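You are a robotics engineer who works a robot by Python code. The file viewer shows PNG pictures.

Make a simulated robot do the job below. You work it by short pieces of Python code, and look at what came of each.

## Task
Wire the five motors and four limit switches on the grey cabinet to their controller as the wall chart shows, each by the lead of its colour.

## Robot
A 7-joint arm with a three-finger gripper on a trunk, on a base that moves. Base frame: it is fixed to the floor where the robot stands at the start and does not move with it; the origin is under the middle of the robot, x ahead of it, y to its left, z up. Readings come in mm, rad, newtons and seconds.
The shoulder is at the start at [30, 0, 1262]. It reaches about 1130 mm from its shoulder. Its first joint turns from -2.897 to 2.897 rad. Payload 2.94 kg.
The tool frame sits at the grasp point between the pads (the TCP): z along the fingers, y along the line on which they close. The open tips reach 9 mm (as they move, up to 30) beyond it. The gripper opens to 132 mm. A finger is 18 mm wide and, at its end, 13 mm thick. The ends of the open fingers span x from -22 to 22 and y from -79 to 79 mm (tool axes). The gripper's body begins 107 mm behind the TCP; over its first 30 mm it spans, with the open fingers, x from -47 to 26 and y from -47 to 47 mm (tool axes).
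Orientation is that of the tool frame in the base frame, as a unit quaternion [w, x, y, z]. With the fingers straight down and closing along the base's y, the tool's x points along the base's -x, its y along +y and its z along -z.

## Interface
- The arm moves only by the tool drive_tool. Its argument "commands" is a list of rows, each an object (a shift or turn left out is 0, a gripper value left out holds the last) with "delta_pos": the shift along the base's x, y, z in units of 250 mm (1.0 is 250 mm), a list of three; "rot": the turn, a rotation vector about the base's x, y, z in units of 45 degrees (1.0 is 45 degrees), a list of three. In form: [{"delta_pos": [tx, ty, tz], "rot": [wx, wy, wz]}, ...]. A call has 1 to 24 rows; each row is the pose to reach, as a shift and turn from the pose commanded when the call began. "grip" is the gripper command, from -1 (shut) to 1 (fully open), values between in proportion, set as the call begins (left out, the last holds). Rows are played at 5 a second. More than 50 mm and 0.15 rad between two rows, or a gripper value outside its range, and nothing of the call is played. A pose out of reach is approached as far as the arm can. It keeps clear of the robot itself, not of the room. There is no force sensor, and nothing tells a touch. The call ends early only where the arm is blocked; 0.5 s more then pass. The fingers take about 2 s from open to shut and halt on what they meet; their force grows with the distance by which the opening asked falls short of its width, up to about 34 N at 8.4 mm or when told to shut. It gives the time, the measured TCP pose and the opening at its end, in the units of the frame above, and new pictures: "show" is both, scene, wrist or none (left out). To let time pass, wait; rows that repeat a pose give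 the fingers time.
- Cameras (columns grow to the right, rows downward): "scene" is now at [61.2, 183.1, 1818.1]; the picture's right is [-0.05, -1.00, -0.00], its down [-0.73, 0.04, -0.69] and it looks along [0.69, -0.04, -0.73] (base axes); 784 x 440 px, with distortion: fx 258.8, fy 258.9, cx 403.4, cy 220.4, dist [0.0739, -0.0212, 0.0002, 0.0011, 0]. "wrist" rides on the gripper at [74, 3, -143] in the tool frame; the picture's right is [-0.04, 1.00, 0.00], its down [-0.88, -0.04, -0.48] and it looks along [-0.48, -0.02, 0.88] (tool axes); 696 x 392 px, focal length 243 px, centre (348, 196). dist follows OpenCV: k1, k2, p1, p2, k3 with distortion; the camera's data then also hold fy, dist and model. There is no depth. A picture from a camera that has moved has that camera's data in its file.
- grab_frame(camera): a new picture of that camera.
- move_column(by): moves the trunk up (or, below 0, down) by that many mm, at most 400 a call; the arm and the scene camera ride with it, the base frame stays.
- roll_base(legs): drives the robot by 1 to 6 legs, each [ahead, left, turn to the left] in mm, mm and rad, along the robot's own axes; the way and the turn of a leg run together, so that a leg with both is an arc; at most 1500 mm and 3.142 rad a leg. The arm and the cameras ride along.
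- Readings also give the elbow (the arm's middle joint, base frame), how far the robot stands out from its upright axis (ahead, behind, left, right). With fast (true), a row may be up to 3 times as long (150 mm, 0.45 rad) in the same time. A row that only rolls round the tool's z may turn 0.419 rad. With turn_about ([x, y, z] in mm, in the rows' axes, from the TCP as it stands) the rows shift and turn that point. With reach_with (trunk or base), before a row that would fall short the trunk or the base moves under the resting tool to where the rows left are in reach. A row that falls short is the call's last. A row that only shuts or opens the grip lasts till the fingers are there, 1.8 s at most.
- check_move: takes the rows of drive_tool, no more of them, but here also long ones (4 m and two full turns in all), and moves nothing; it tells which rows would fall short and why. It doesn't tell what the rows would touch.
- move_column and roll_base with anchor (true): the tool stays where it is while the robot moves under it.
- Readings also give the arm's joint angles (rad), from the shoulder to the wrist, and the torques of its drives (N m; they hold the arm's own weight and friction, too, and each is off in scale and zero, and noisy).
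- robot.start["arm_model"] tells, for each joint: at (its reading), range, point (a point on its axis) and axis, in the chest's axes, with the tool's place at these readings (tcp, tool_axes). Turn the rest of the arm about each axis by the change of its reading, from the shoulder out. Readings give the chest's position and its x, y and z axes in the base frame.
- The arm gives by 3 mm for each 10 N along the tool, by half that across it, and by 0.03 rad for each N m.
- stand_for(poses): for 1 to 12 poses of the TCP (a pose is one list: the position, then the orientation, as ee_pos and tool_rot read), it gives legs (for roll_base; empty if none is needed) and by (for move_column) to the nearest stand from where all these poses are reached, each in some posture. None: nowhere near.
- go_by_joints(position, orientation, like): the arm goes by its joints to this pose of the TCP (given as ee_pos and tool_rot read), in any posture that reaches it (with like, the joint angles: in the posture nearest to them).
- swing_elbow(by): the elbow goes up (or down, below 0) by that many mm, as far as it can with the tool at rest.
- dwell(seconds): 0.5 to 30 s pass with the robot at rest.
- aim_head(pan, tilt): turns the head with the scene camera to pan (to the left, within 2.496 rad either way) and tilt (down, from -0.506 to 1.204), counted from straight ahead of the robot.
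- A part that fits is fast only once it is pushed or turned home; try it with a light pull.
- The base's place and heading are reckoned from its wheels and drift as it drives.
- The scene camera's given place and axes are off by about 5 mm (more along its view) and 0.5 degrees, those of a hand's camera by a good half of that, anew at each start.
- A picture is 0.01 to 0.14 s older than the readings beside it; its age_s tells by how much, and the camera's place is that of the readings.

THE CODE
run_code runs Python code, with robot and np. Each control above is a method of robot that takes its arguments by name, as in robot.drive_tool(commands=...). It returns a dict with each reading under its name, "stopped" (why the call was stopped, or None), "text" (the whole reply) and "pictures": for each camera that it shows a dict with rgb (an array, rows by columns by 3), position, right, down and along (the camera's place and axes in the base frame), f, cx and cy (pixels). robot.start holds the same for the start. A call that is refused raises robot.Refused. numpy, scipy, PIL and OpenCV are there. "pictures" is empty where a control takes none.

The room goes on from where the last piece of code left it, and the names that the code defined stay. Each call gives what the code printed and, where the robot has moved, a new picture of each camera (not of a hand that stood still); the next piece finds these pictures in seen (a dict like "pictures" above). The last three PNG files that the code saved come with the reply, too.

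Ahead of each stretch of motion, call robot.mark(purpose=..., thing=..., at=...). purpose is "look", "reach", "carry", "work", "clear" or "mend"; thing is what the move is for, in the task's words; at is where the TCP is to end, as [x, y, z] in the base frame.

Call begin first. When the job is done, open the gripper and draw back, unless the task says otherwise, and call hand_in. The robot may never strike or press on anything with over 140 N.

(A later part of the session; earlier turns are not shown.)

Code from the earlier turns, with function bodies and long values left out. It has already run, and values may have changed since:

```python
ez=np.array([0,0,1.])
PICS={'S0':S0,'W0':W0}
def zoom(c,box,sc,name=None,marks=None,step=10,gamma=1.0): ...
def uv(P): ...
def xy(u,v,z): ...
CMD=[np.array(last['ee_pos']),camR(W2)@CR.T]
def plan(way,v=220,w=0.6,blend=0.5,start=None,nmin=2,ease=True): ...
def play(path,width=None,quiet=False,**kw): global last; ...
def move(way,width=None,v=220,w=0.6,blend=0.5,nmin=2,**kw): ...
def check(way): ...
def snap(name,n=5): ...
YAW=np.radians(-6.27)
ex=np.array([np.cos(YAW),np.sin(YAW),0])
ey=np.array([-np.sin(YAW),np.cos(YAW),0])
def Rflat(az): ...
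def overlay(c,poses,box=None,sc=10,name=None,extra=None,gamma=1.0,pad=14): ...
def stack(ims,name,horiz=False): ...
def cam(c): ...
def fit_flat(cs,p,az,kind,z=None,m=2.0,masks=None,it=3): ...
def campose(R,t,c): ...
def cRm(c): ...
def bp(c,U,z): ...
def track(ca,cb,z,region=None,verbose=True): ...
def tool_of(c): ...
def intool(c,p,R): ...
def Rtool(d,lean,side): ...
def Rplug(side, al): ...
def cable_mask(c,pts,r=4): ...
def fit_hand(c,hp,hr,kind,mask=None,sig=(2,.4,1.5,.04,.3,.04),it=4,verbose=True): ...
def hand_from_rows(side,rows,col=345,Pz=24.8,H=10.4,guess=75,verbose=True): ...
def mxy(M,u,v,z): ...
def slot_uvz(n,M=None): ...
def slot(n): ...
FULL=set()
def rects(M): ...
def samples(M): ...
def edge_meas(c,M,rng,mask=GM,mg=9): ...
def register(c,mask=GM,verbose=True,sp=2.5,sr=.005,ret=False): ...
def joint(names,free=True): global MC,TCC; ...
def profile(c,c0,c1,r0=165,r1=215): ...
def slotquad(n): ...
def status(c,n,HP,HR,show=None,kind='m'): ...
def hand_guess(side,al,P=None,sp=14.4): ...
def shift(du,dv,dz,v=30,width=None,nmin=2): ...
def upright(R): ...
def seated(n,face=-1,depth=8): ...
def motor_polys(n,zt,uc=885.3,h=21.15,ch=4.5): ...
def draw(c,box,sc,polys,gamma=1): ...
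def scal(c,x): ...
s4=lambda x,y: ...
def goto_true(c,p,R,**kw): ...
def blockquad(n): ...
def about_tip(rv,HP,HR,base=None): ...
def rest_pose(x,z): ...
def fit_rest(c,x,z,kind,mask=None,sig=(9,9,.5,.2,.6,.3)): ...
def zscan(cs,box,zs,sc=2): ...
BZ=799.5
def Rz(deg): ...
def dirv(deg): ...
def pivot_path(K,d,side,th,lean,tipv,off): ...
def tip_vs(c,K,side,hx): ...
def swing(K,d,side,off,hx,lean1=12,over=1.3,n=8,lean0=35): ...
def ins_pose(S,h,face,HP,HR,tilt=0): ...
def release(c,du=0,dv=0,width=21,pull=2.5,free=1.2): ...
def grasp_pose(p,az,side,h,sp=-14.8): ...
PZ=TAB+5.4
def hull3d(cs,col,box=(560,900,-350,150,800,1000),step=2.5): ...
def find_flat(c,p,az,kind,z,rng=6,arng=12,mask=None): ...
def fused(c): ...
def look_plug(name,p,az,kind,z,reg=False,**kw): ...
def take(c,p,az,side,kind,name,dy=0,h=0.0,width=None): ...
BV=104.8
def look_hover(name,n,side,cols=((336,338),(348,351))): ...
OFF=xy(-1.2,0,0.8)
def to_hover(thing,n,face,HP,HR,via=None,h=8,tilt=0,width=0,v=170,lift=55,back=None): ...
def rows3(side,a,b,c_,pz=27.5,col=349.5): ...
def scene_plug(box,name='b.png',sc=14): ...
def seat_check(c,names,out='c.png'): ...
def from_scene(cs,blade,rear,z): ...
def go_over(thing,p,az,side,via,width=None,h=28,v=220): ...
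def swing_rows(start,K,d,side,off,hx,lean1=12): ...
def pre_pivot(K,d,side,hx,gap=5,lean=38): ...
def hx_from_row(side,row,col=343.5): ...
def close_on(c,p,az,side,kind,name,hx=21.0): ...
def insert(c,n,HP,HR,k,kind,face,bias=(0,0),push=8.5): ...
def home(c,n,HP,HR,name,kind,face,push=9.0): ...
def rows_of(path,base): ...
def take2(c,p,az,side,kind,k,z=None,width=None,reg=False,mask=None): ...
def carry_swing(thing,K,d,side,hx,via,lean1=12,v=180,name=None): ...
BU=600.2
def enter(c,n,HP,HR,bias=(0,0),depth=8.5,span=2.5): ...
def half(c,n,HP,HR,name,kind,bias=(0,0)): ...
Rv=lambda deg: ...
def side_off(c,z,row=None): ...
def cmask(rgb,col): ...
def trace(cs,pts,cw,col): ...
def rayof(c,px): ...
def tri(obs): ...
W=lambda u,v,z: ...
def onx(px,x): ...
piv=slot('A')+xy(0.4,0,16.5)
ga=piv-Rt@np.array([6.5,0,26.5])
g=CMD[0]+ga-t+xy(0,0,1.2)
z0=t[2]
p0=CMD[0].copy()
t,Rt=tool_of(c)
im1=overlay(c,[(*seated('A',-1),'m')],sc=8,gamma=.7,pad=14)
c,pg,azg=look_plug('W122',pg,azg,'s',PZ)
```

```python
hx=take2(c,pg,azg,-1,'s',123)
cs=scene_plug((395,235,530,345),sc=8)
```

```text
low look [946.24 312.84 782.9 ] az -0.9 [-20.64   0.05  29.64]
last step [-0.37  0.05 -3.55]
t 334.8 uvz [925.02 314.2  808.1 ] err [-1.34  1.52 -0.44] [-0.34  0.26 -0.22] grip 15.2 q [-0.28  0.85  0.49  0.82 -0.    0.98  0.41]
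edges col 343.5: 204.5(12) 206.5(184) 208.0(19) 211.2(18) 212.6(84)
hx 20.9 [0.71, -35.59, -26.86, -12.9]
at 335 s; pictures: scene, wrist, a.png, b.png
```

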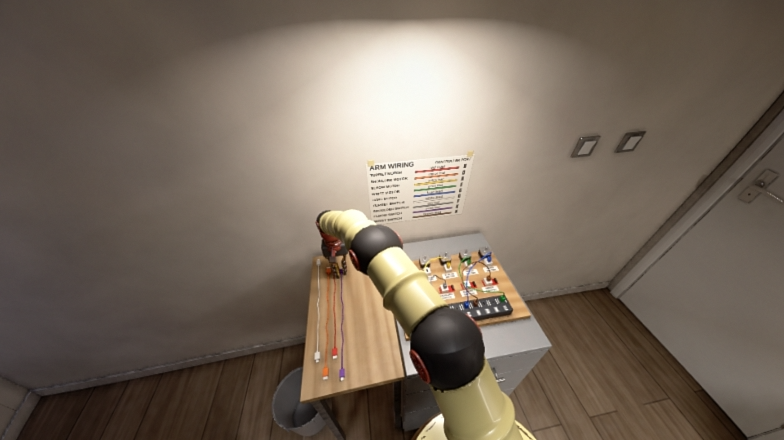

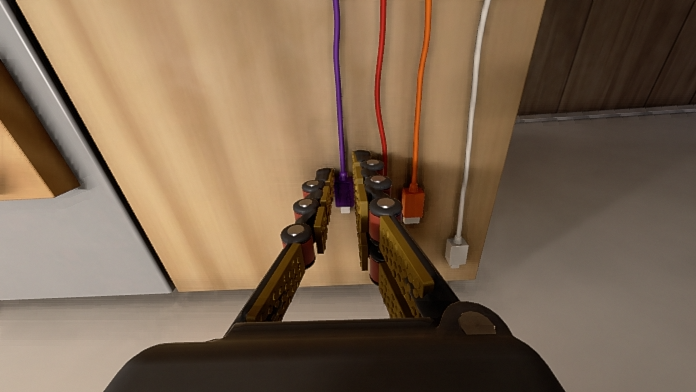

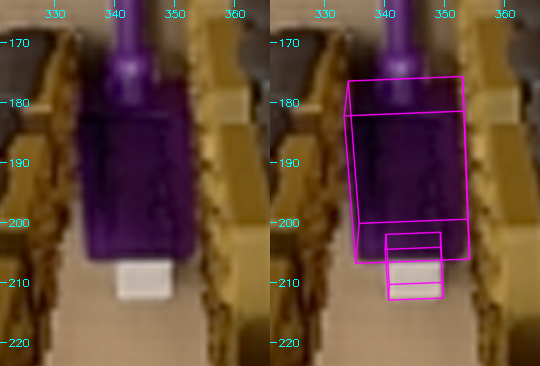

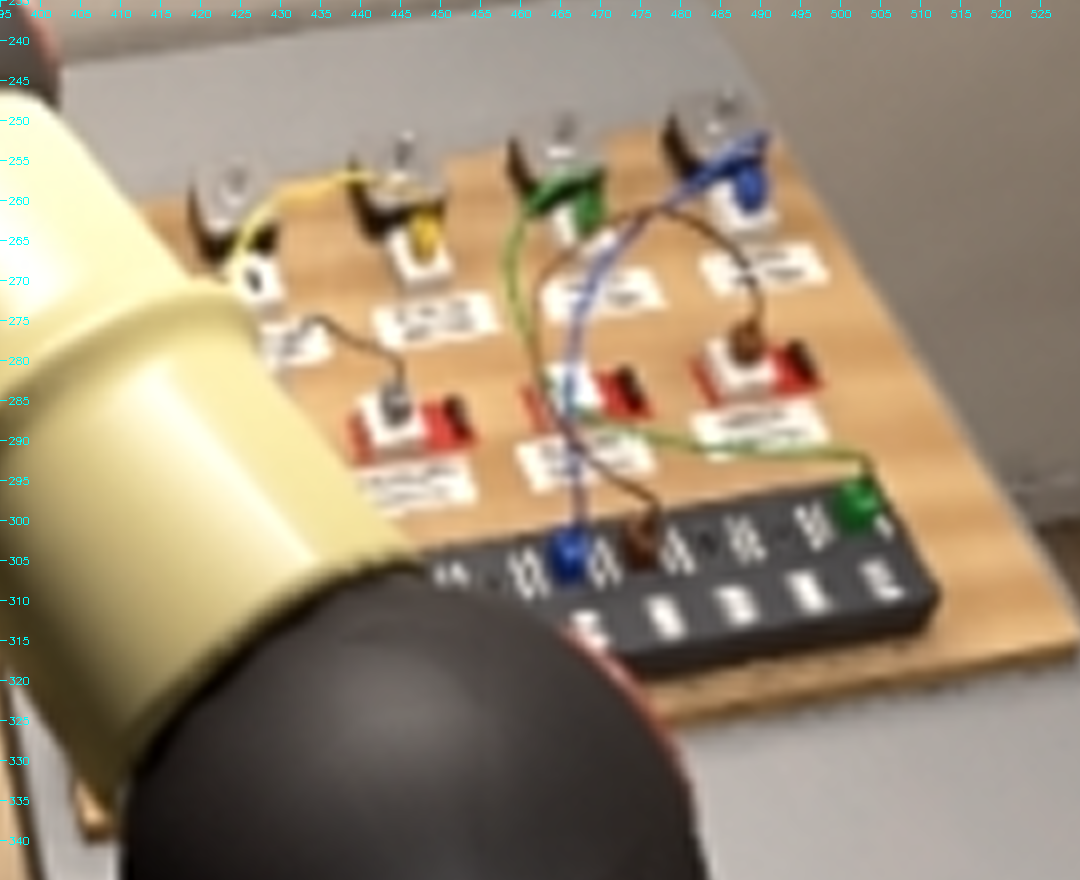

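```python
carry_swing('purple lead',xy(880,BV,BZ-4),-ey,-1,hx,[(CMD[0]+xy(-2,-4,30),None)],lean1=7,name='W125')
cs=scene_plug((315,335,375,390),sc=14)
```

```text
every row is in reach
Traceback (most recent call last):
  File "code155", line 2, in <module>
    carry_swing('purple lead',xy(880,BV,BZ-4),-ey,-1,hx,[(CMD[0]+xy(-2,-4,30),None)],lean1=7,name='W125')
    ~~~~~~~~~~~^^^^^^^^^^^^^^^^^^^^^^^^^^^^^^^^^^^^^^^^^^^^^^^^^^^^^^^^^^^^^^^^^^^^^^^^^^^^^^^^^^^^^^^^^^
  File "code93", line 7, in carry_swing
    robot.mark(purpose='work',thing=thing+', plug swung upright in the grip',at=b[-1][0].tolist()); play(b)
                                                                                                    ~~~~^^^
  File "code13", line 36, in play
    r=robot.drive_tool(commands=rows_of(part,CMD),show='none' if path else 'wrist',**kw); kw.pop('grip',None); last=r; LOG.append({k:v for k,v in r.items() if k!='pictures'})
Refused: row 7 steps farther than a row can; nothing moved
at 339 s; pictures: scene, wrist
```

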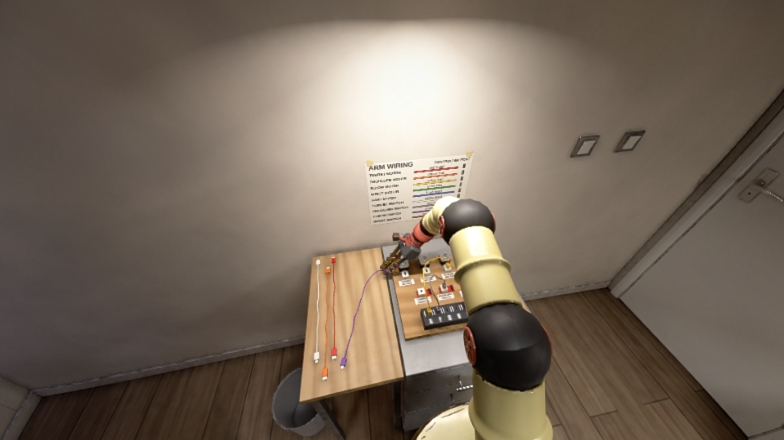

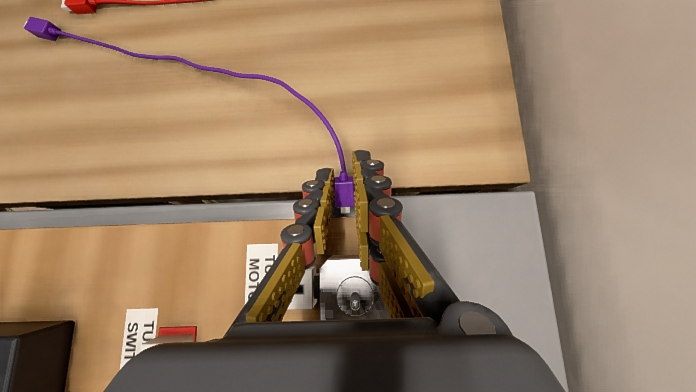

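```python
K=xy(880,BV,BZ-4); b=swing_rows(CMD[0].copy(),K,-ey,-1,OFF,hx-.7,8); play(b)
c=snap('W125'); profile(c,336,338,165,208); profile(c,348,351,165,208); zoom(c,(324,165,364,208),9,'a.png',gamma=.65,step=5)
cs=scene_plug((315,335,375,390),sc=14)
```

```text
t 341.2 uvz [879.33 111.1  844.7 ] err [-1.87  2.22  0.76] [ 0.1   0.46 -0.2 ] grip 15.2 q [0.04 0.56 0.56 1.23 0.2  0.81 1.51]
edges col 337.0: 170.7(21) 172.4(26) 176.5(37) 181.1(30) 182.5(80) 183.8(20) 187.8(37) 190.0(12) 193.6(26) 196.5(77) 197.8(25)
edges col 349.5: 167.6(13) 172.4(17) 182.4(59) 183.9(18) 190.5(13) 194.4(41) 196.0(46) 197.8(16) 203.6(12) 207.3(17)
at 341 s; pictures: scene, wrist, a.png, b.png
```

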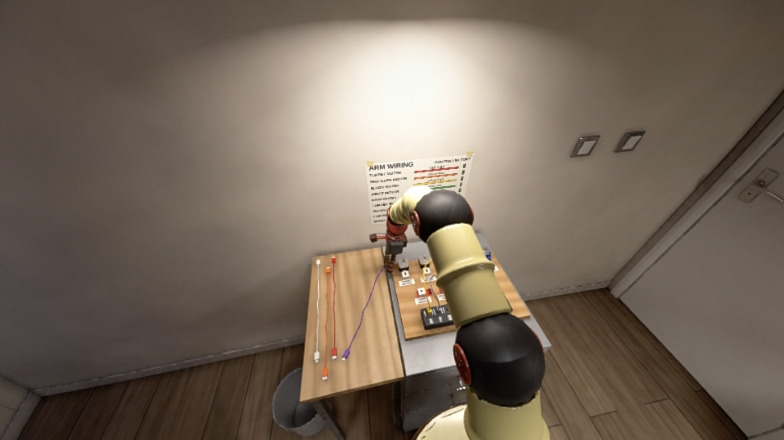

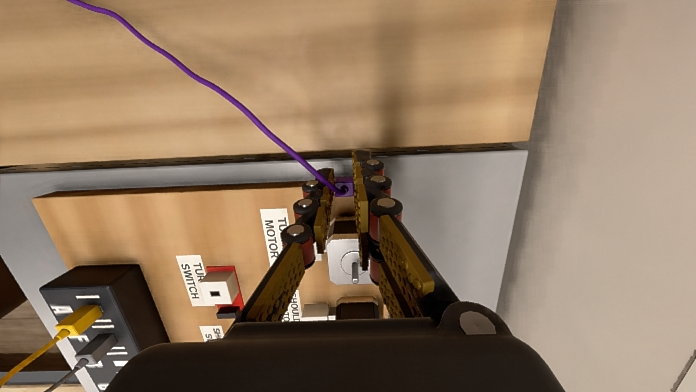

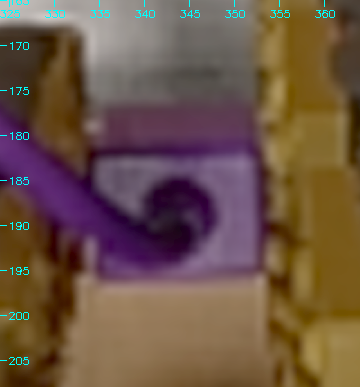

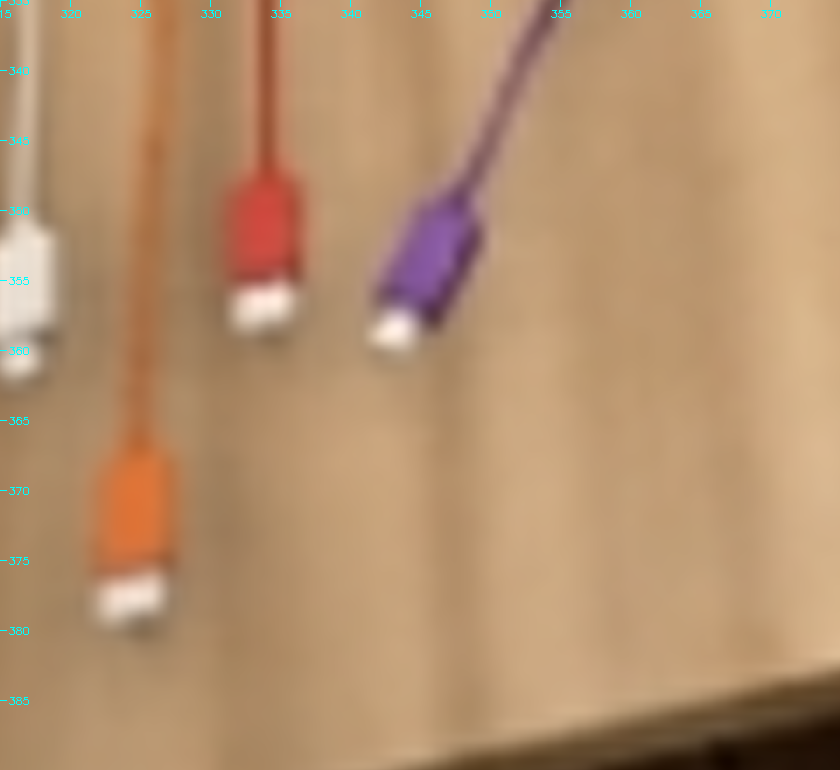

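```python
HP,HR=rows3(-1,176.3,181.8,195.8,pz=28.5)
g,Rg=ins_pose(slot('K'),8,-1,HP,HR,0); print(uv(g),Rg)
p_,a_=from_scene(cs,(343,358.5),(347.7,349.5),PZ); rear=p_-Rflat(a_)[:,0]*21.4; print(uv(rear))
def trail(path,rear,Lc=345):
    r=rear.copy()
    for i,(p,R) in enumerate(path):
        h=p+R@HP-R@HR[:,0]*21.4; d=h-r; D=np.linalg.norm(d); hz=np.sqrt(Lc**2-d[2]**2); dh=np.linalg.norm(d[:2])
        if dh>hz: r[:2]+=d[:2]/dh*(dh-hz)
        if i%2==0 or i==len(path)-1: print(np.round(uv(p)),round(D),np.round(uv(r)[:2]))
way=[(CMD[0]+xy(0,6,45),None),(xy(770,125,975),Rg),(xy(610,70,990),Rg),(xy(515,-40,930),Rg),(xy(510,-255,895),Rg),(xy(612,-230,902),Rg)]
trail(plan(way,v=200,w=.7),rear); check(way);
```

```text
P x,z, swing [-7.34 28.36 77.8 ] res [ 0.05  0.43 -0.54 -0.19 -0.61] tip [-12.08   0.    50.26]
[ 653.74 -227.11  893.36] [[ 0.11  0.99  0.02]
 [ 0.97 -0.11  0.21]
 [ 0.21  0.   -0.98]]
[589.2  309.85 782.9 ] 145.8106311239814
[606.9  297.83 782.9 ]
[881. 110. 854.] 337 [607. 298.]
[854. 117. 910.] 325 [607. 298.]
[790. 120. 955.] 297 [607. 298.]
[720. 108. 979.] 282 [607. 298.]
[647.  80. 984.] 286 [607. 298.]
[586.  39. 972.] 310 [607. 298.]
[540. -17. 945.] 352 [605. 290.]
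[516. -85. 924.] 376 [591. 229.]
[ 512. -162.  910.] 380 [576. 159.]
[ 517. -232.  899.] 372 [566.  95.]
[ 574. -239.  899.] 340 [565.  86.]
[ 612. -230.  902.] 334 [565.  86.]
every row is in reach
at 341 s; pictures: scene, wrist
```

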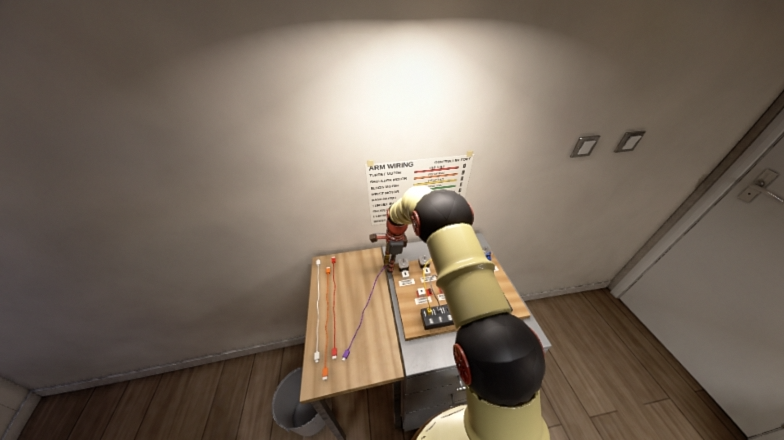

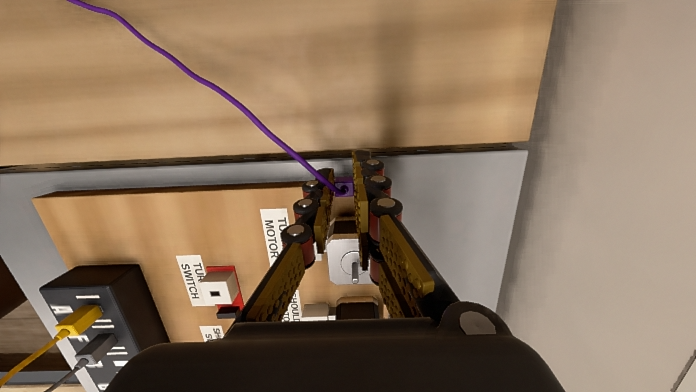

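```python
gk=g-OFF; robot.mark(purpose='carry',thing='purple lead, plug to port K',at=(gk-16*ez).tolist())
way=[(CMD[0]+xy(0,6,45),None),(xy(770,125,975),Rg),(xy(610,70,990),Rg),(xy(515,-40,930),Rg),(xy(510,-258,895),Rg),(xy(610,-229,898),Rg),(gk,Rg)]
path=plan(way,v=170,w=.7); print(len(path)); play(path,width=0)
c=look_hover('W126','K',-1)
```

```text
28
t 348.8 uvz [ 651.56 -226.7   893.2 ] err [-3.38  0.41  0.64] [-0.1   0.28 -0.22] grip 15.2 q [0.72 0.18 0.69 1.58 0.24 0.82 0.79]
reg n 182 med px 0.17 corr [-0.44  0.22  0.22] [-0.18 -0.03  0.06]
edges col 337.0: 166.5(218) 168.0(21) 174.3(13) 179.6(12) 186.1(13) 191.2(14) 195.5(52) 196.8(14) 197.8(16) 199.5(115) 202.5(114)
edges col 349.5: 165.6(187) 175.3(76) 176.6(66) 177.9(12) 180.5(20) 186.6(17) 195.5(22) 197.4(21) 199.4(134) 201.8(104)
at 349 s; pictures: scene, wrist, a.png
```

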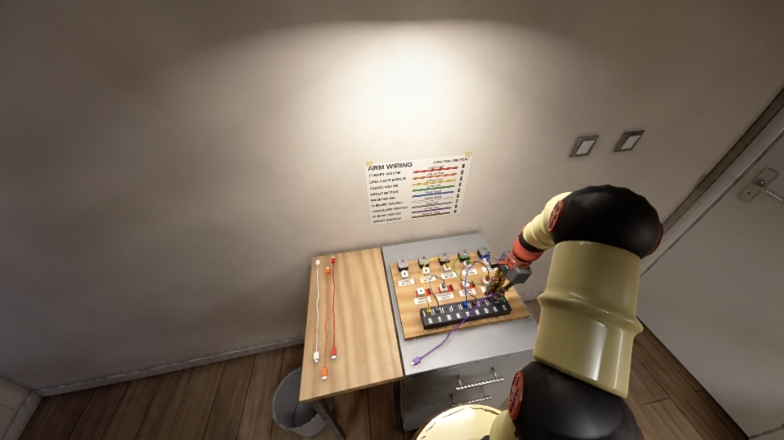

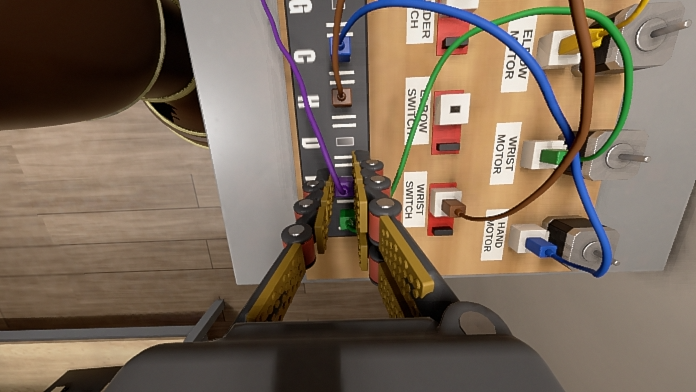

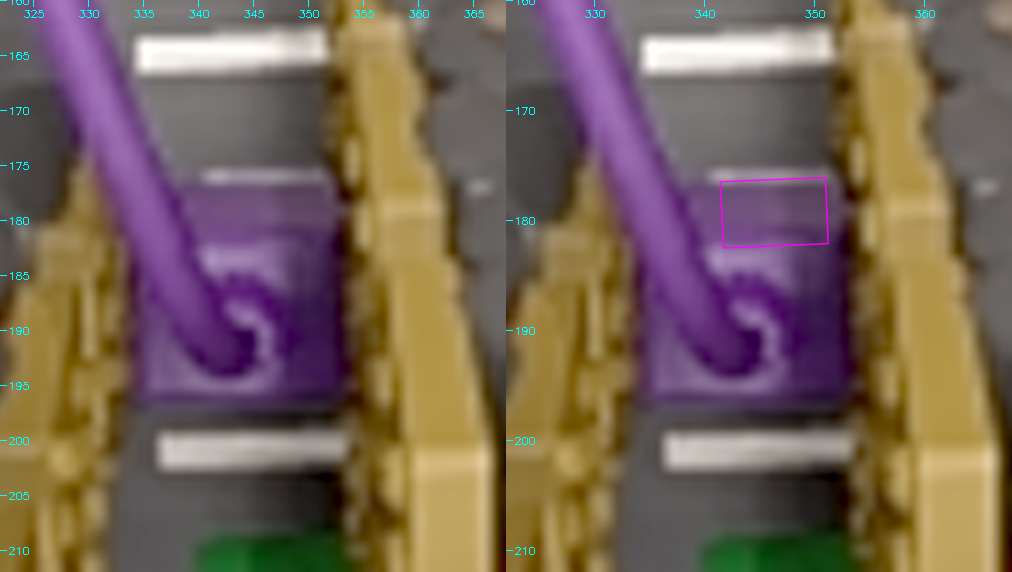

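```python
HP,HR=rows3(-1,176.6,181.6,195.9,pz=28.5)
c=insert(c,'K',HP,HR,127,'s',-1)
```

```text
P x,z, swing [-7.37 28.28 76.89] res [ 0.11  0.87 -1.06 -0.32 -0.62] tip [-12.45   0.    50.09]
tip-slot uvz [-1.44  0.14  8.28] tilt u,v deg -0.2 -1.1 twist -0.2 tool-cmd [-2.49  0.71  1.  ]
half [2.26, -18.37, -20.07, -11.01]
edges col 349.5: 175.1(22) 180.4(25) 181.6(27) 182.9(13) 186.4(18) 196.3(120) 197.9(119) 202.5(105) 204.0(49)
tip-slot uvz [ 0.54 -0.36 -3.92] tilt u,v deg -0.2 0.2 twist -0.2 tool-cmd [-1.96  0.17  5.58]
home [0.55, -12.78, -15.77, -9.38]
edges col 349.5: 176.3(15) 180.3(16) 181.5(41) 182.9(15) 186.9(18) 191.4(15) 195.0(19) 196.5(126) 197.8(13) 199.5(121)
tip-slot uvz [ 0.53 -0.35 -8.17] tilt u,v deg -0.1 -0.1 twist -0.2 tool-cmd [-2.03  0.41  9.83]
at 351 s; pictures: scene, wrist, a.png
```

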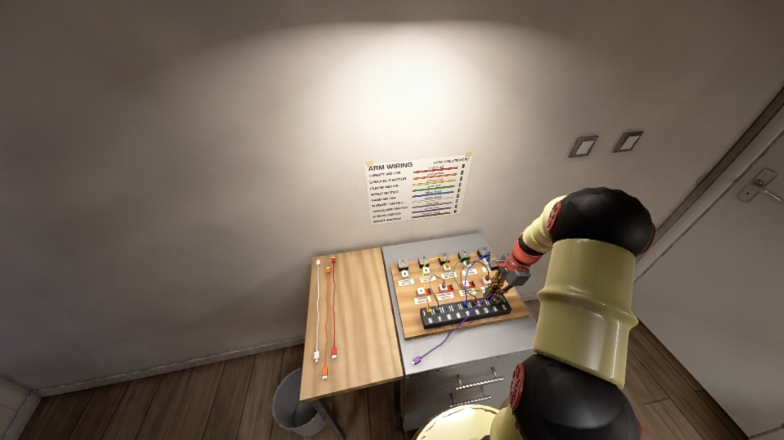

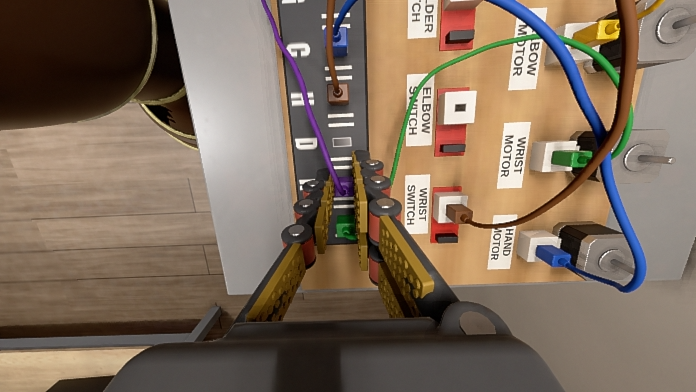

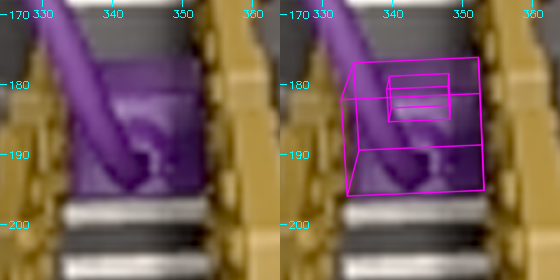

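```python
release(c,width=24,free=0.8)
FULL.add('K')
p0=CMD[0].copy()
move([(p0+xy(-2,-1,21),None),(p0+xy(-50,0,30),None)],v=70,blend=.25)
c=register(cam(snap('W129')),verbose=False)
seat_check(c,[('K',-1),('E',-1),('H',-1),('C',-1)])
cs=scene_plug((400,340,450,375),sc=18)
```

```text
t 352.1 uvz [ 654.81 -227.95  876.  ] err [-1.57  0.29 -2.83] [-0.23  0.33 -0.14] grip 15.2 q [0.73 0.22 0.69 1.56 0.25 0.82 0.77]
light pull: hand rose -0.0 mm [-1.04, -23.26, -25.88, -13.47]
open 24.0 353.4
t 355.3 uvz [ 604.52 -227.14  909.8 ] err [-1.86  1.1   0.97] [ 0.2   0.1  -0.09] grip 24.0 q [0.79 0.09 0.7  1.68 0.25 0.84 0.71]
at 355 s; pictures: scene, wrist, c.png, b.png
```

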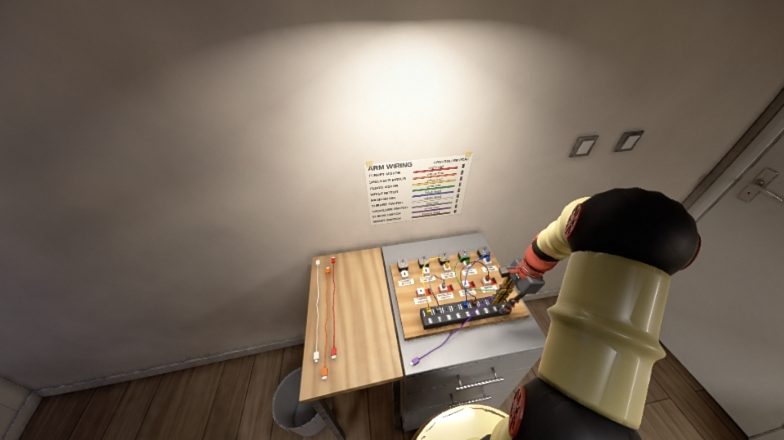

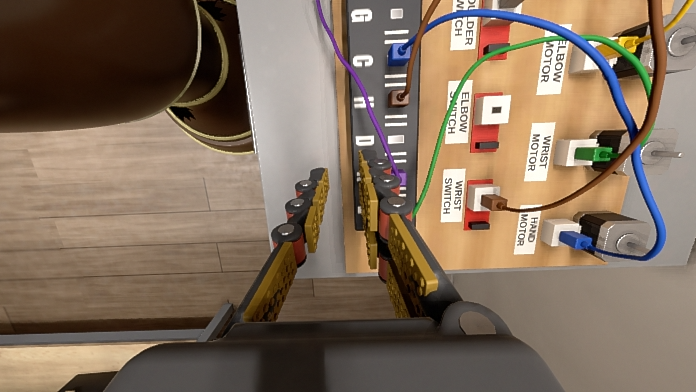

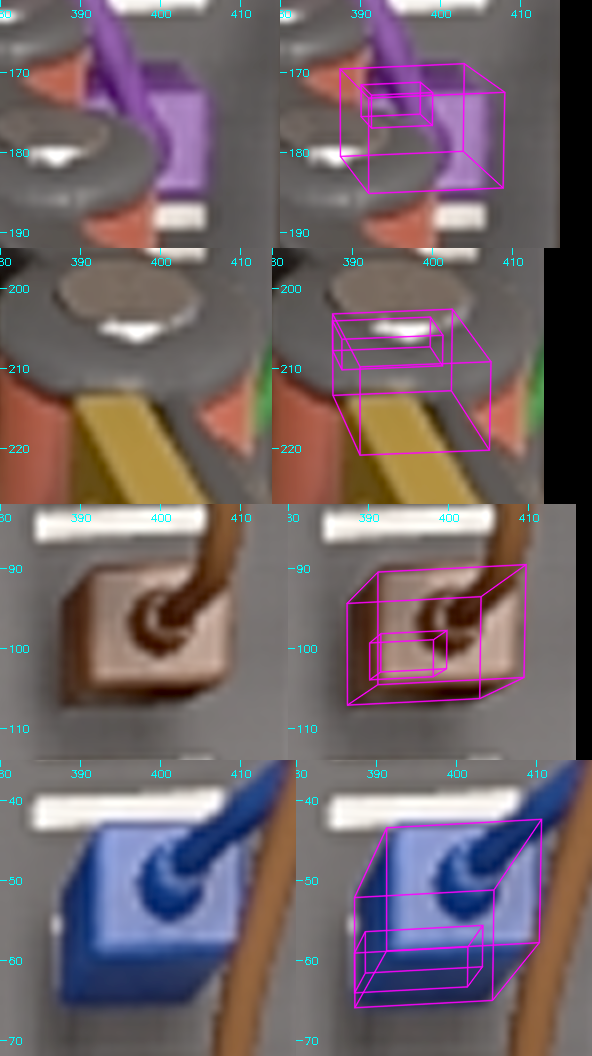

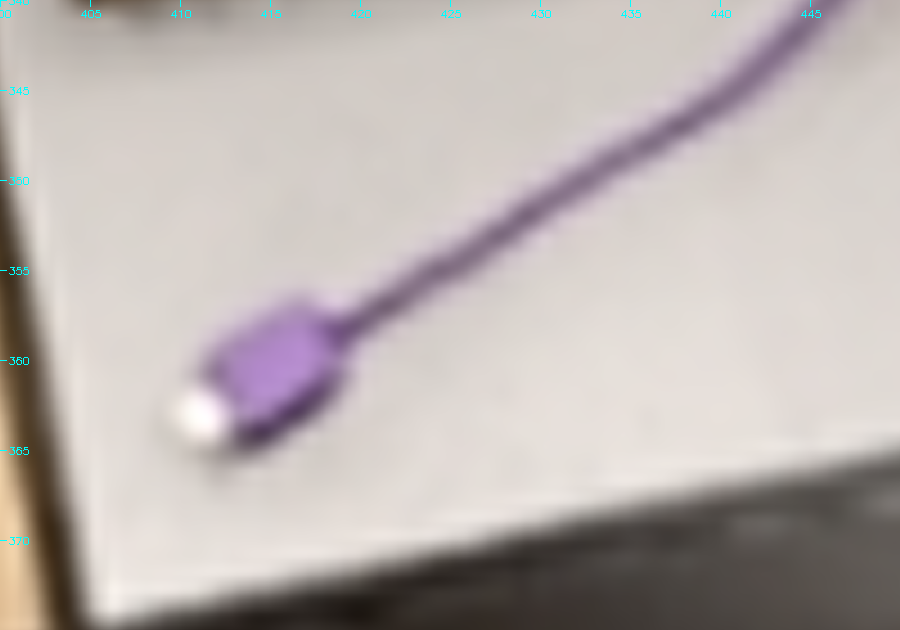

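```python
pg,azg=from_scene(cs,(411.2,362.8),(418.3,358.8),PZ)
go_over('purple lead, second plug',pg,azg,-1,[(CMD[0]+xy(-14,5,40),None),(xy(550,-50,940),Rv(190))],width=25,h=18)
c,pg,azg=look_plug('W130',pg,azg,'s',PZ)
```

```text
[527.69  93.83 782.9 ] 103.78010722665753
every row is in reach
t 362.6 uvz [530.11  73.84 828.1 ] err [-2.66  0.7   0.8 ] [-0.23 -0.12  0.03] grip 24.5 q [-0.04 -0.19  0.94  2.05 -0.01  0.34 -1.65]
plug [525.5   92.64 782.9 ] az 108.7 in tool [-19.43   0.8   45.57] true-cmd [-1.9   0.98  1.24]
at 363 s; pictures: scene, wrist, a.png
```

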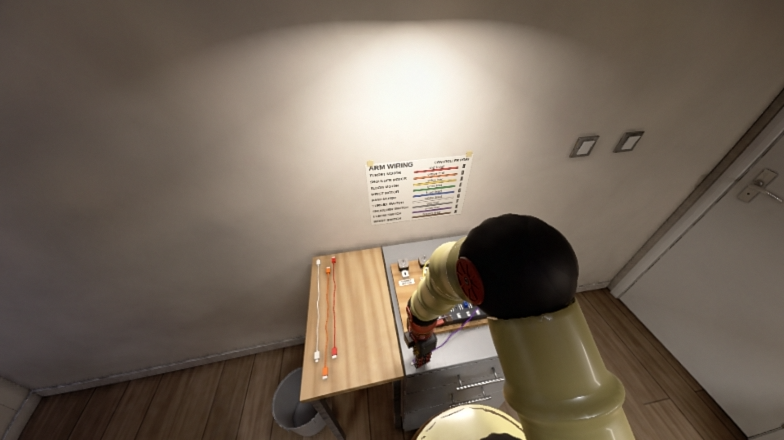

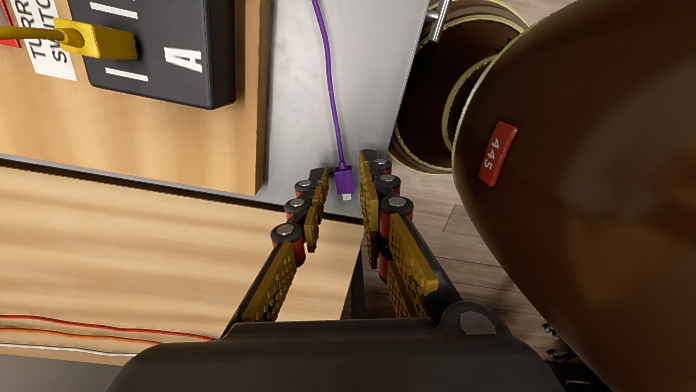

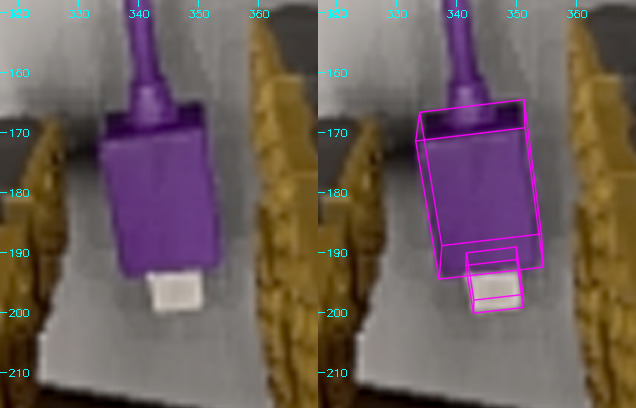

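```python
hx=take2(c,pg,azg,-1,'s',131)
```

```text
low look [525.66  92.7  782.9 ] az 108.6 [-20.86  -0.3   29.75]
last step [ 0.25  0.11 -3.53]
t 365.8 uvz [533.72  73.03 809.6 ] err [-0.66  1.15  2.07] [0.02 0.08 0.1 ] grip 15.3 q [-0.04 -0.14  0.97  2.02 -0.01  0.3  -1.74]
edges col 343.5: 205.1(13) 206.6(107) 213.3(65)
hx 21.0 [0.56, -12.44, -17.72, -6.44]
at 366 s; pictures: scene, wrist, a.png
```

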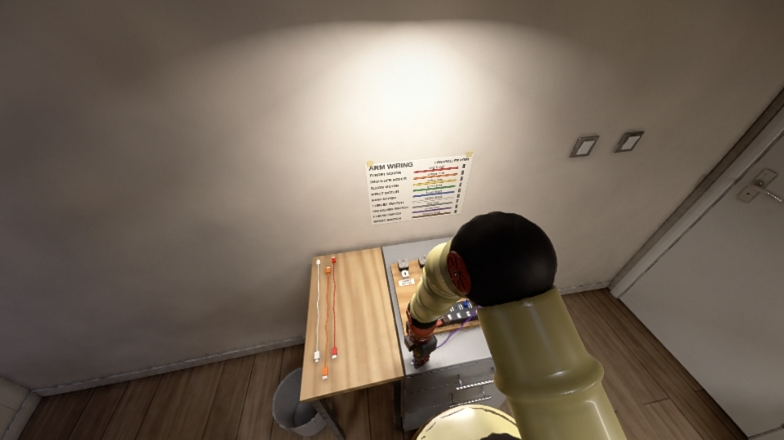

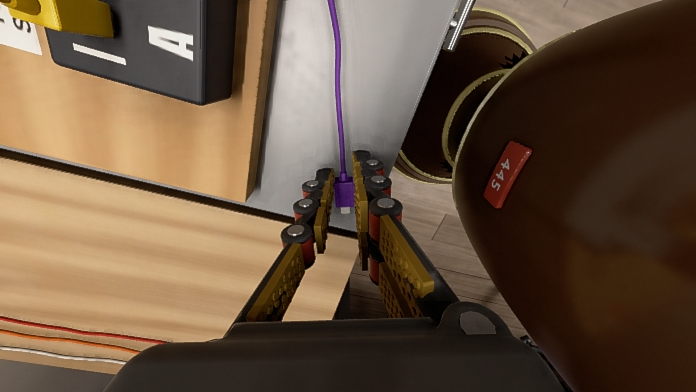

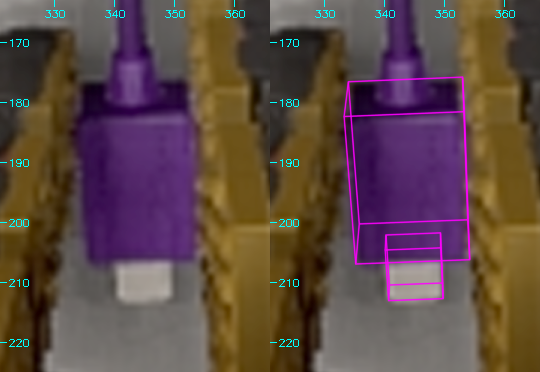

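```python
carry_swing('purple lead, second plug',xy(BU,80,BZ-4),ex,-1,hx,[(CMD[0]+xy(2,-4,28),None)],lean1=12,name='W133')
cs=scene_plug((395,235,530,345),sc=8)
```

```text
every row is in reach
t 371.9 uvz [596.03  80.88 846.  ] err [-3.18  0.88  1.84] [0.04 0.3  0.27] grip 15.3 q [-0.02  0.04  0.85  1.76  0.04  0.71  0.09]
edges col 337.0: 170.6(13) 177.2(26) 181.5(46) 196.7(74) 199.0(12)
edges col 349.5: 176.5(15) 180.2(12) 181.5(61) 196.4(65) 197.7(19)
at 372 s; pictures: scene, wrist, a.png, b.png
```

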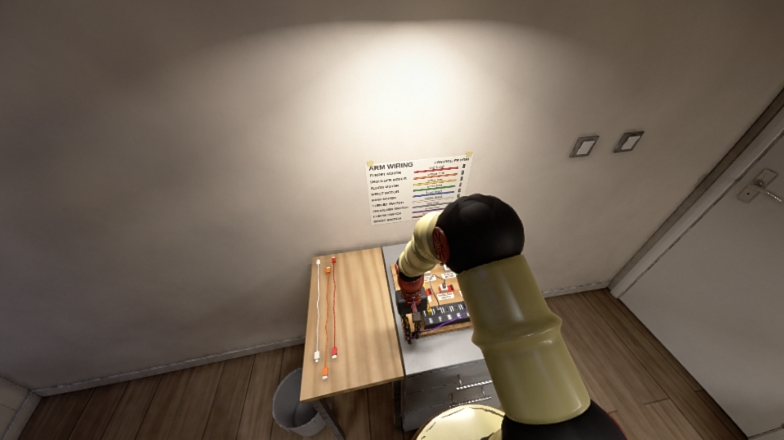

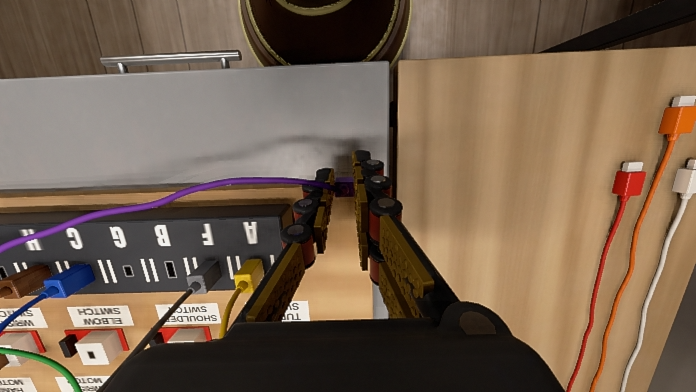

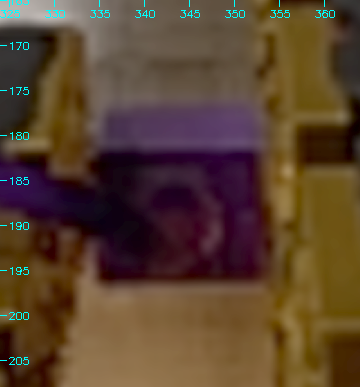

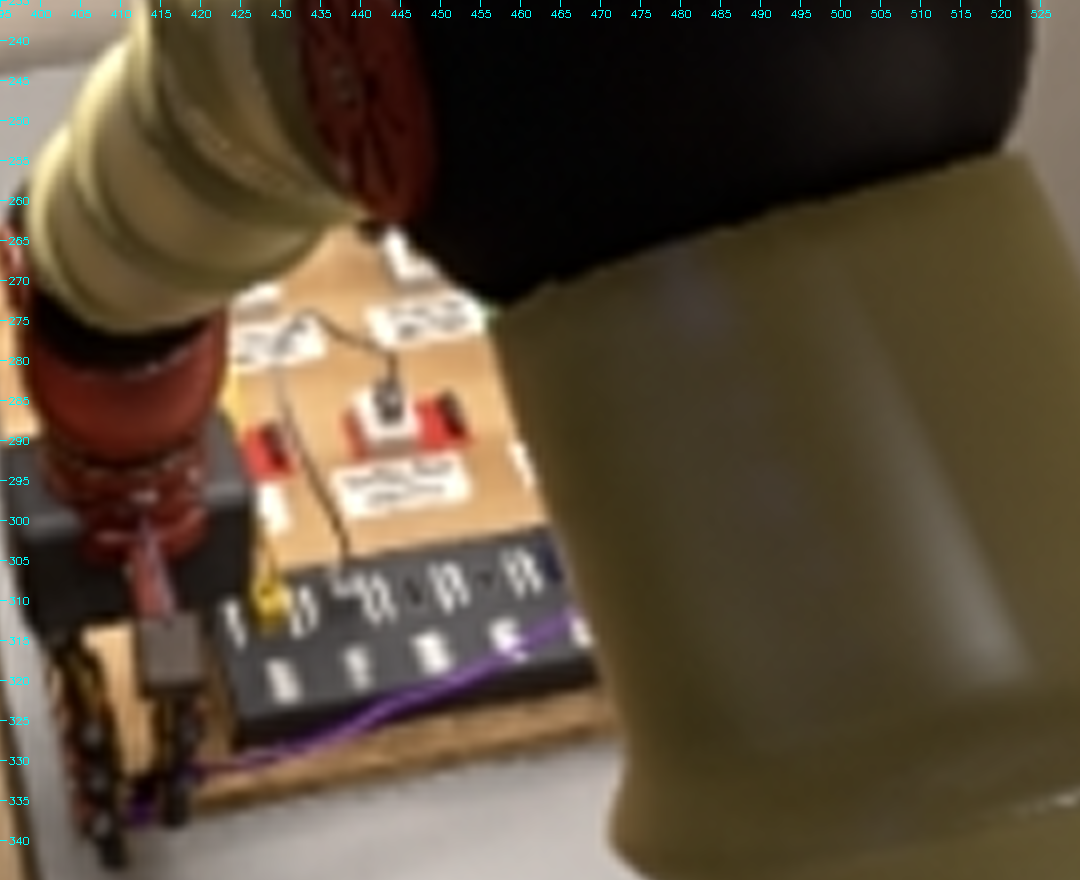

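```python
HP,HR=rows3(-1,176.5,181.5,196.4,pz=28.5)
cA=register(cam(PICS['W129']),verbose=False); cB=register(cam(PICS['W126']),verbose=False); cC=register(cam(PICS['W116']),verbose=False); cD=register(cam(PICS['W90']),verbose=False)
def snapto(c_,px,col,r=7):
    m=cmask(c_['rgb'],col); x,y=map(int,px); Y,X=np.nonzero(m[max(y-r,0):y+r+1,x-r:x+r+1]); 
    return px if len(X)==0 else (X.mean()+x-r+.5,Y.mean()+max(y-r,0)+.5)
Bp=[snapto(cA,p,'blue') for p in[(425,32),(460,15),(500,15),(545,30),(590,65),(620,110),(640,160),(655,210),(660,245),(625,257)]]
BRp=[snapto(cA,p,'brown') for p in[(415,55),(430,15),(656,15),(658,70),(645,125),(615,165),(570,197),(530,209)]]
Gp=[snapto(cA,p,'green') for p in[(422,195),(440,150),(455,100),(480,65),(540,42),(610,45),(648,85),(645,135)]]
for cc in(cB,cC,cD):
    print('--'); trace(cA,np.round(Bp),cc,'blue'); trace(cA,np.round(BRp),cc,'brown')
trace(cA,np.round(Gp),cC,'green'); trace(cA,np.round(Gp),cD,'green')
```

```text
P x,z, swing [-7.34 28.05 77.38] res [ 0.29  1.99 -2.4  -0.64 -0.61] tip [-12.23   0.    49.91]
--
blue [429.  28.] [[664, -125, 894]]
blue [461.  14.] [[689, -113, 880]]
blue [501.  15.] [[697, -128, 914]]
blue [547.  26.] [[715, -138, 925], [661, -163, 1000]]
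blue [596.  61.] [[740, -156, 928]]
blue [623. 110.] [[755, -181, 932]]
blue [637. 161.] [[769, -209, 932]]
blue [654. 211.] [[789, -239, 930], [712, -216, 990]]
blue [659. 245.] [[802, -263, 927], [759, -246, 959]]
blue [626. 257.] [[837, -297, 883]]
brown [415.  55.] [[653, -143, 904]]
brown [428.  15.] [[657, -126, 914], [642, -146, 966], [631, -161, 1004], [626, -167, 1020]]
brown [654.  16.] [[737, -146, 953]]
brown [659.  71.] [[826, -155, 882], [808, -158, 898], [792, -160, 912], [762, -164, 938], [748, -166, 950], [738, -168, 959], [716, -171, 978]]
brown [647. 126.] [[802, -191, 904], [727, -189, 969], [663, -187, 1024]]
brown [615. 165.] [[803, -218, 890], [770, -212, 921], [679, -197, 1006], [666, -195, 1018], [662, -194, 1022], [655, -193, 1028]]
brown [571. 197.] [[809, -252, 854], [772, -240, 894], [736, -228, 933], [712, -220, 959], [687, -211, 987], [680, -209, 994], [662, -203, 1014], [656, -201, 1020], [643, -196, 1034]]
brown [531. 210.] [[766, -258, 866], [704, -229, 947], [690, -223, 965], [662, -210, 1002], [659, -208, 1006], [655, -206, 1012], [641, -200, 1030]]
--
blue [429.  28.] []
blue [461.  14.] [[677, -124, 908]]
blue [501.  15.] [[694, -129, 918]]
blue [547.  26.] [[712, -139, 928]]
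blue [596.  61.] []
blue [623. 110.] []
blue [637. 161.] []
blue [654. 211.] []
blue [659. 245.] []
blue [626. 257.] []
brown [415.  55.] [[658, -137, 882]]
brown [428.  15.] [[670, -108, 869], [660, -121, 902], [654, -130, 924]]
brown [654.  16.] [[863, -106, 837], [819, -120, 877], [790, -129, 904], [743, -144, 947]]
brown [659.  71.] [[804, -158, 901]]
brown [647. 126.] []
brown [615. 165.] []
brown [571. 197.] []
brown [531. 210.] []
--
blue [429.  28.] []
blue [461.  14.] []
blue [501.  15.] []
blue [547.  26.] []
blue [596.  61.] []
blue [623. 110.] [[753, -181, 934]]
blue [637. 161.] [[768, -208, 933]]
blue [654. 211.] [[785, -238, 933]]
blue [659. 245.] [[798, -261, 930]]
blue [626. 257.] [[826, -292, 892]]
brown [415.  55.] []
brown [428.  15.] []
brown [654.  16.] []
brown [659.  71.] [[855, -151, 857], [843, -152, 867]]
brown [647. 126.] [[761, -190, 940], [721, -189, 974], [714, -189, 980], [710, -188, 984]]
brown [615. 165.] [[762, -211, 928], [720, -204, 967], [672, -196, 1012]]
brown [571. 197.] [[762, -236, 905], [716, -221, 955], [658, -201, 1018]]
brown [531. 210.] [[781, -266, 846], [767, -259, 864], [757, -255, 877], [712, -233, 937]]
green [423. 195.] []
green [437. 151.] []
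green [454. 101.] [[707, -163, 833]]
green [479.  63.] [[706, -142, 874]]
green [541.  41.] [[741, -133, 884]]
green [611.  43.] [[779, -139, 893]]
green [648.  85.] [[811, -165, 891]]
green [647. 137.] []
green [423. 195.] [[661, -232, 901]]
green [437. 151.] [[668, -201, 906]]
green [454. 101.] [[680, -170, 900]]
green [479.  63.] []
green [541.  41.] []
green [611.  43.] []
green [648.  85.] [[812, -165, 890], [718, -175, 974]]
green [647. 137.] [[834, -200, 878], [711, -192, 984]]
at 372 s; pictures: none, as the robot has not moved
```

```python
g,Rg=ins_pose(slot('S3'),8,-1,HP,HR,0); print(uv(g),Rg)
gk=g-OFF; robot.mark(purpose='carry',thing='purple lead, plug to the elbow switch',at=(gk-16*ez).tolist())
way=[(CMD[0]+xy(-8,0,45),None),(xy(570,-10,960),Rv(160)),(xy(600,-190,1035),Rv(108)),(xy(713,-212,1030),Rg),(xy(714,-207,900),Rg)]
check(way); move(way,v=170,w=.7,width=0)
c=register(cam(snap('W134')),verbose=False); profile(c,336,338,165,208); profile(c,348,351,165,208); zoom(c,(324,165,364,208),9,'a.png',gamma=.65,step=5);
```

```text
[ 753.87 -170.28  876.25] [[ 0.11  0.99  0.02]
 [ 0.97 -0.11  0.22]
 [ 0.22  0.   -0.98]]
every row is in reach
t 377.1 uvz [ 711.82 -205.69  901.7 ] err [-2.18  1.31  1.7 ] [-0.1  -0.13  0.06] grip 15.0 q [0.64 0.26 0.66 1.48 0.25 0.88 0.87]
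edges col 337.0: 174.2(25) 175.5(98) 176.9(17) 182.3(25) 183.5(44) 184.8(22) 192.5(61) 198.4(54) 199.7(15)
edges col 349.5: 166.7(137) 174.3(18) 175.5(45) 176.7(13) 183.1(36) 184.6(37) 195.3(26) 197.1(89) 198.7(15) 201.0(34) 204.5(33) 206.2(68)
at 377 s; pictures: scene, wrist, a.png
```

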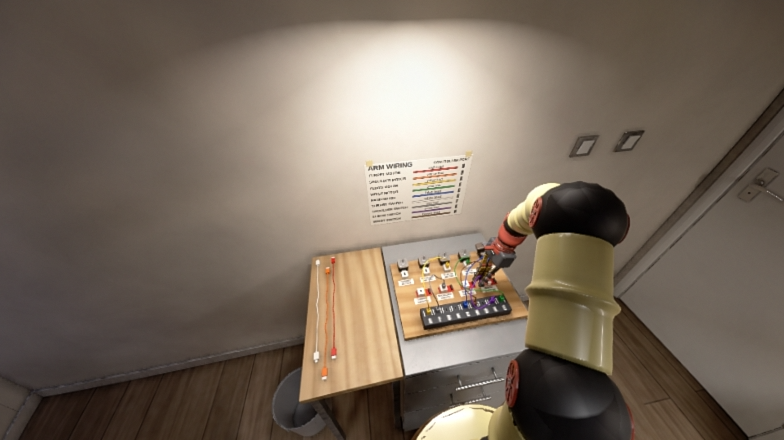

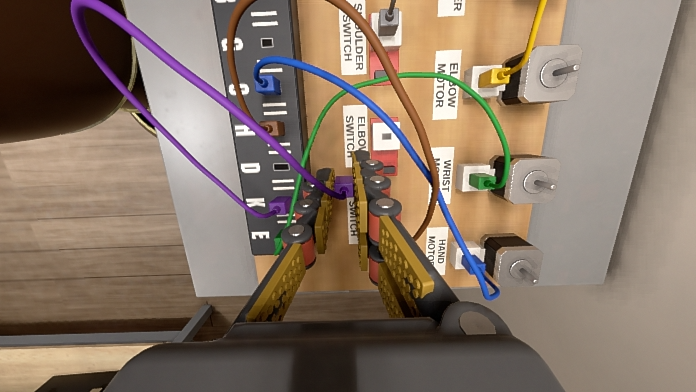

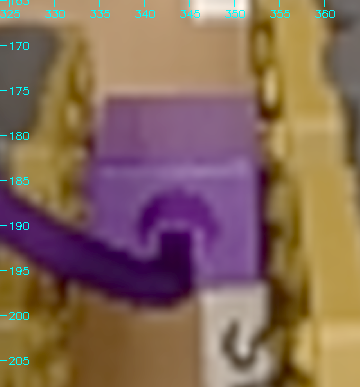

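```python
HP,HR=rows3(-1,175.3,182.8,196.7,pz=28.5)
g,Rg=ins_pose(slot('S3'),8,-1,HP,HR,0); gk=g-OFF; print(uv(gk))
move([(gk+xy(-8,-7,9),Rg),(gk,Rg)],v=70)
c=look_hover('W135','S3',-1)
```

```text
P x,z, swing [-7.51 28.26 82.3 ] res [ 0.18  0.85 -1.11 -0.34 -0.67] tip [-10.51   0.    50.46]
[ 755.07 -167.66  875.48]
t 379.1 uvz [ 754.83 -166.76  876.4 ] err [-0.24  0.9   0.92] [0.   0.18 0.03] grip 15.0 q [0.51 0.31 0.66 1.44 0.17 0.79 1.04]
reg n 202 med px 0.15 corr [ 0.84 -0.48  0.44] [ 0.14 -0.05  0.03]
edges col 337.0: 167.8(21) 172.7(13) 174.2(37) 175.6(137) 182.4(52) 183.8(25) 191.8(29) 197.5(32) 206.6(19) 211.1(13)
edges col 349.5: 165.6(21) 167.6(72) 170.2(16) 173.7(43) 175.4(30) 182.5(61) 195.4(12) 196.5(27) 197.7(27)
at 379 s; pictures: scene, wrist, a.png
```

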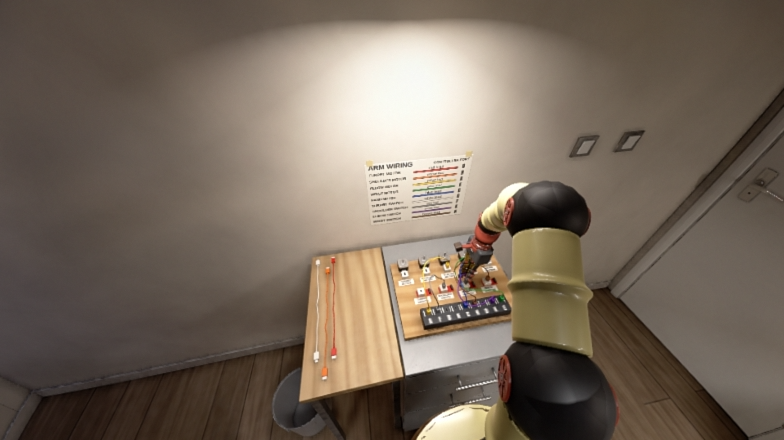

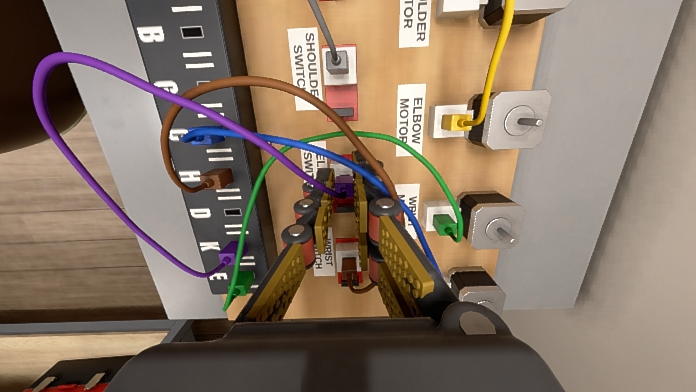

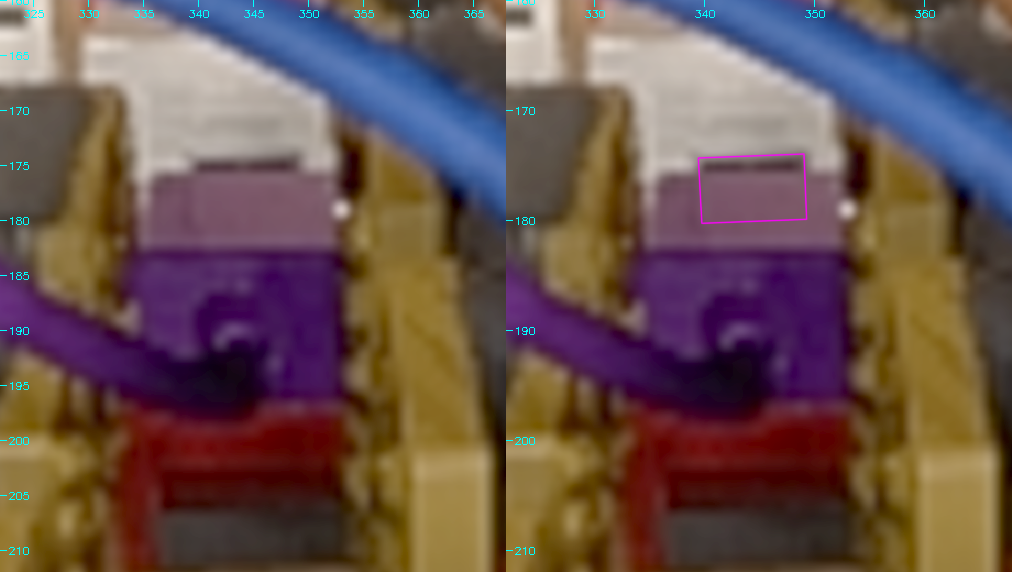

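```python
HP,HR=rows3(-1,175.3,182.6,196.7,pz=28.5)
c=insert(c,'S3',HP,HR,136,'s',-1)
```

```text
P x,z, swing [-7.42 28.2  81.99] res [ 0.24  1.15 -1.48 -0.43 -0.64] tip [-10.54   0.    50.38]
tip-slot uvz [0.25 0.53 8.23] tilt u,v deg -0.1 -0.2 twist 0.0 tool-cmd [-0.85  0.52  0.96]
half [0.43, -20.29, -20.29, -9.54]
edges col 349.5: 173.9(15) 175.5(87) 176.9(15) 182.5(66) 183.8(15) 196.5(43) 197.6(26) 202.5(12)
tip-slot uvz [ 0.02 -0.22 -3.48] tilt u,v deg -0.1 -0.6 twist 0.0 tool-cmd [-0.88  0.58  5.95]
home [1.97, -15.69, -15.91, -8.43]
edges col 349.5: 173.8(19) 175.5(104) 176.9(23) 181.1(12) 182.5(73) 195.4(12) 196.5(40) 197.7(28)
tip-slot uvz [ 0.21 -0.29 -8.35] tilt u,v deg -0.1 -0.5 twist 0.0 tool-cmd [-0.63  0.48  9.59]
at 382 s; pictures: scene, wrist, a.png
```

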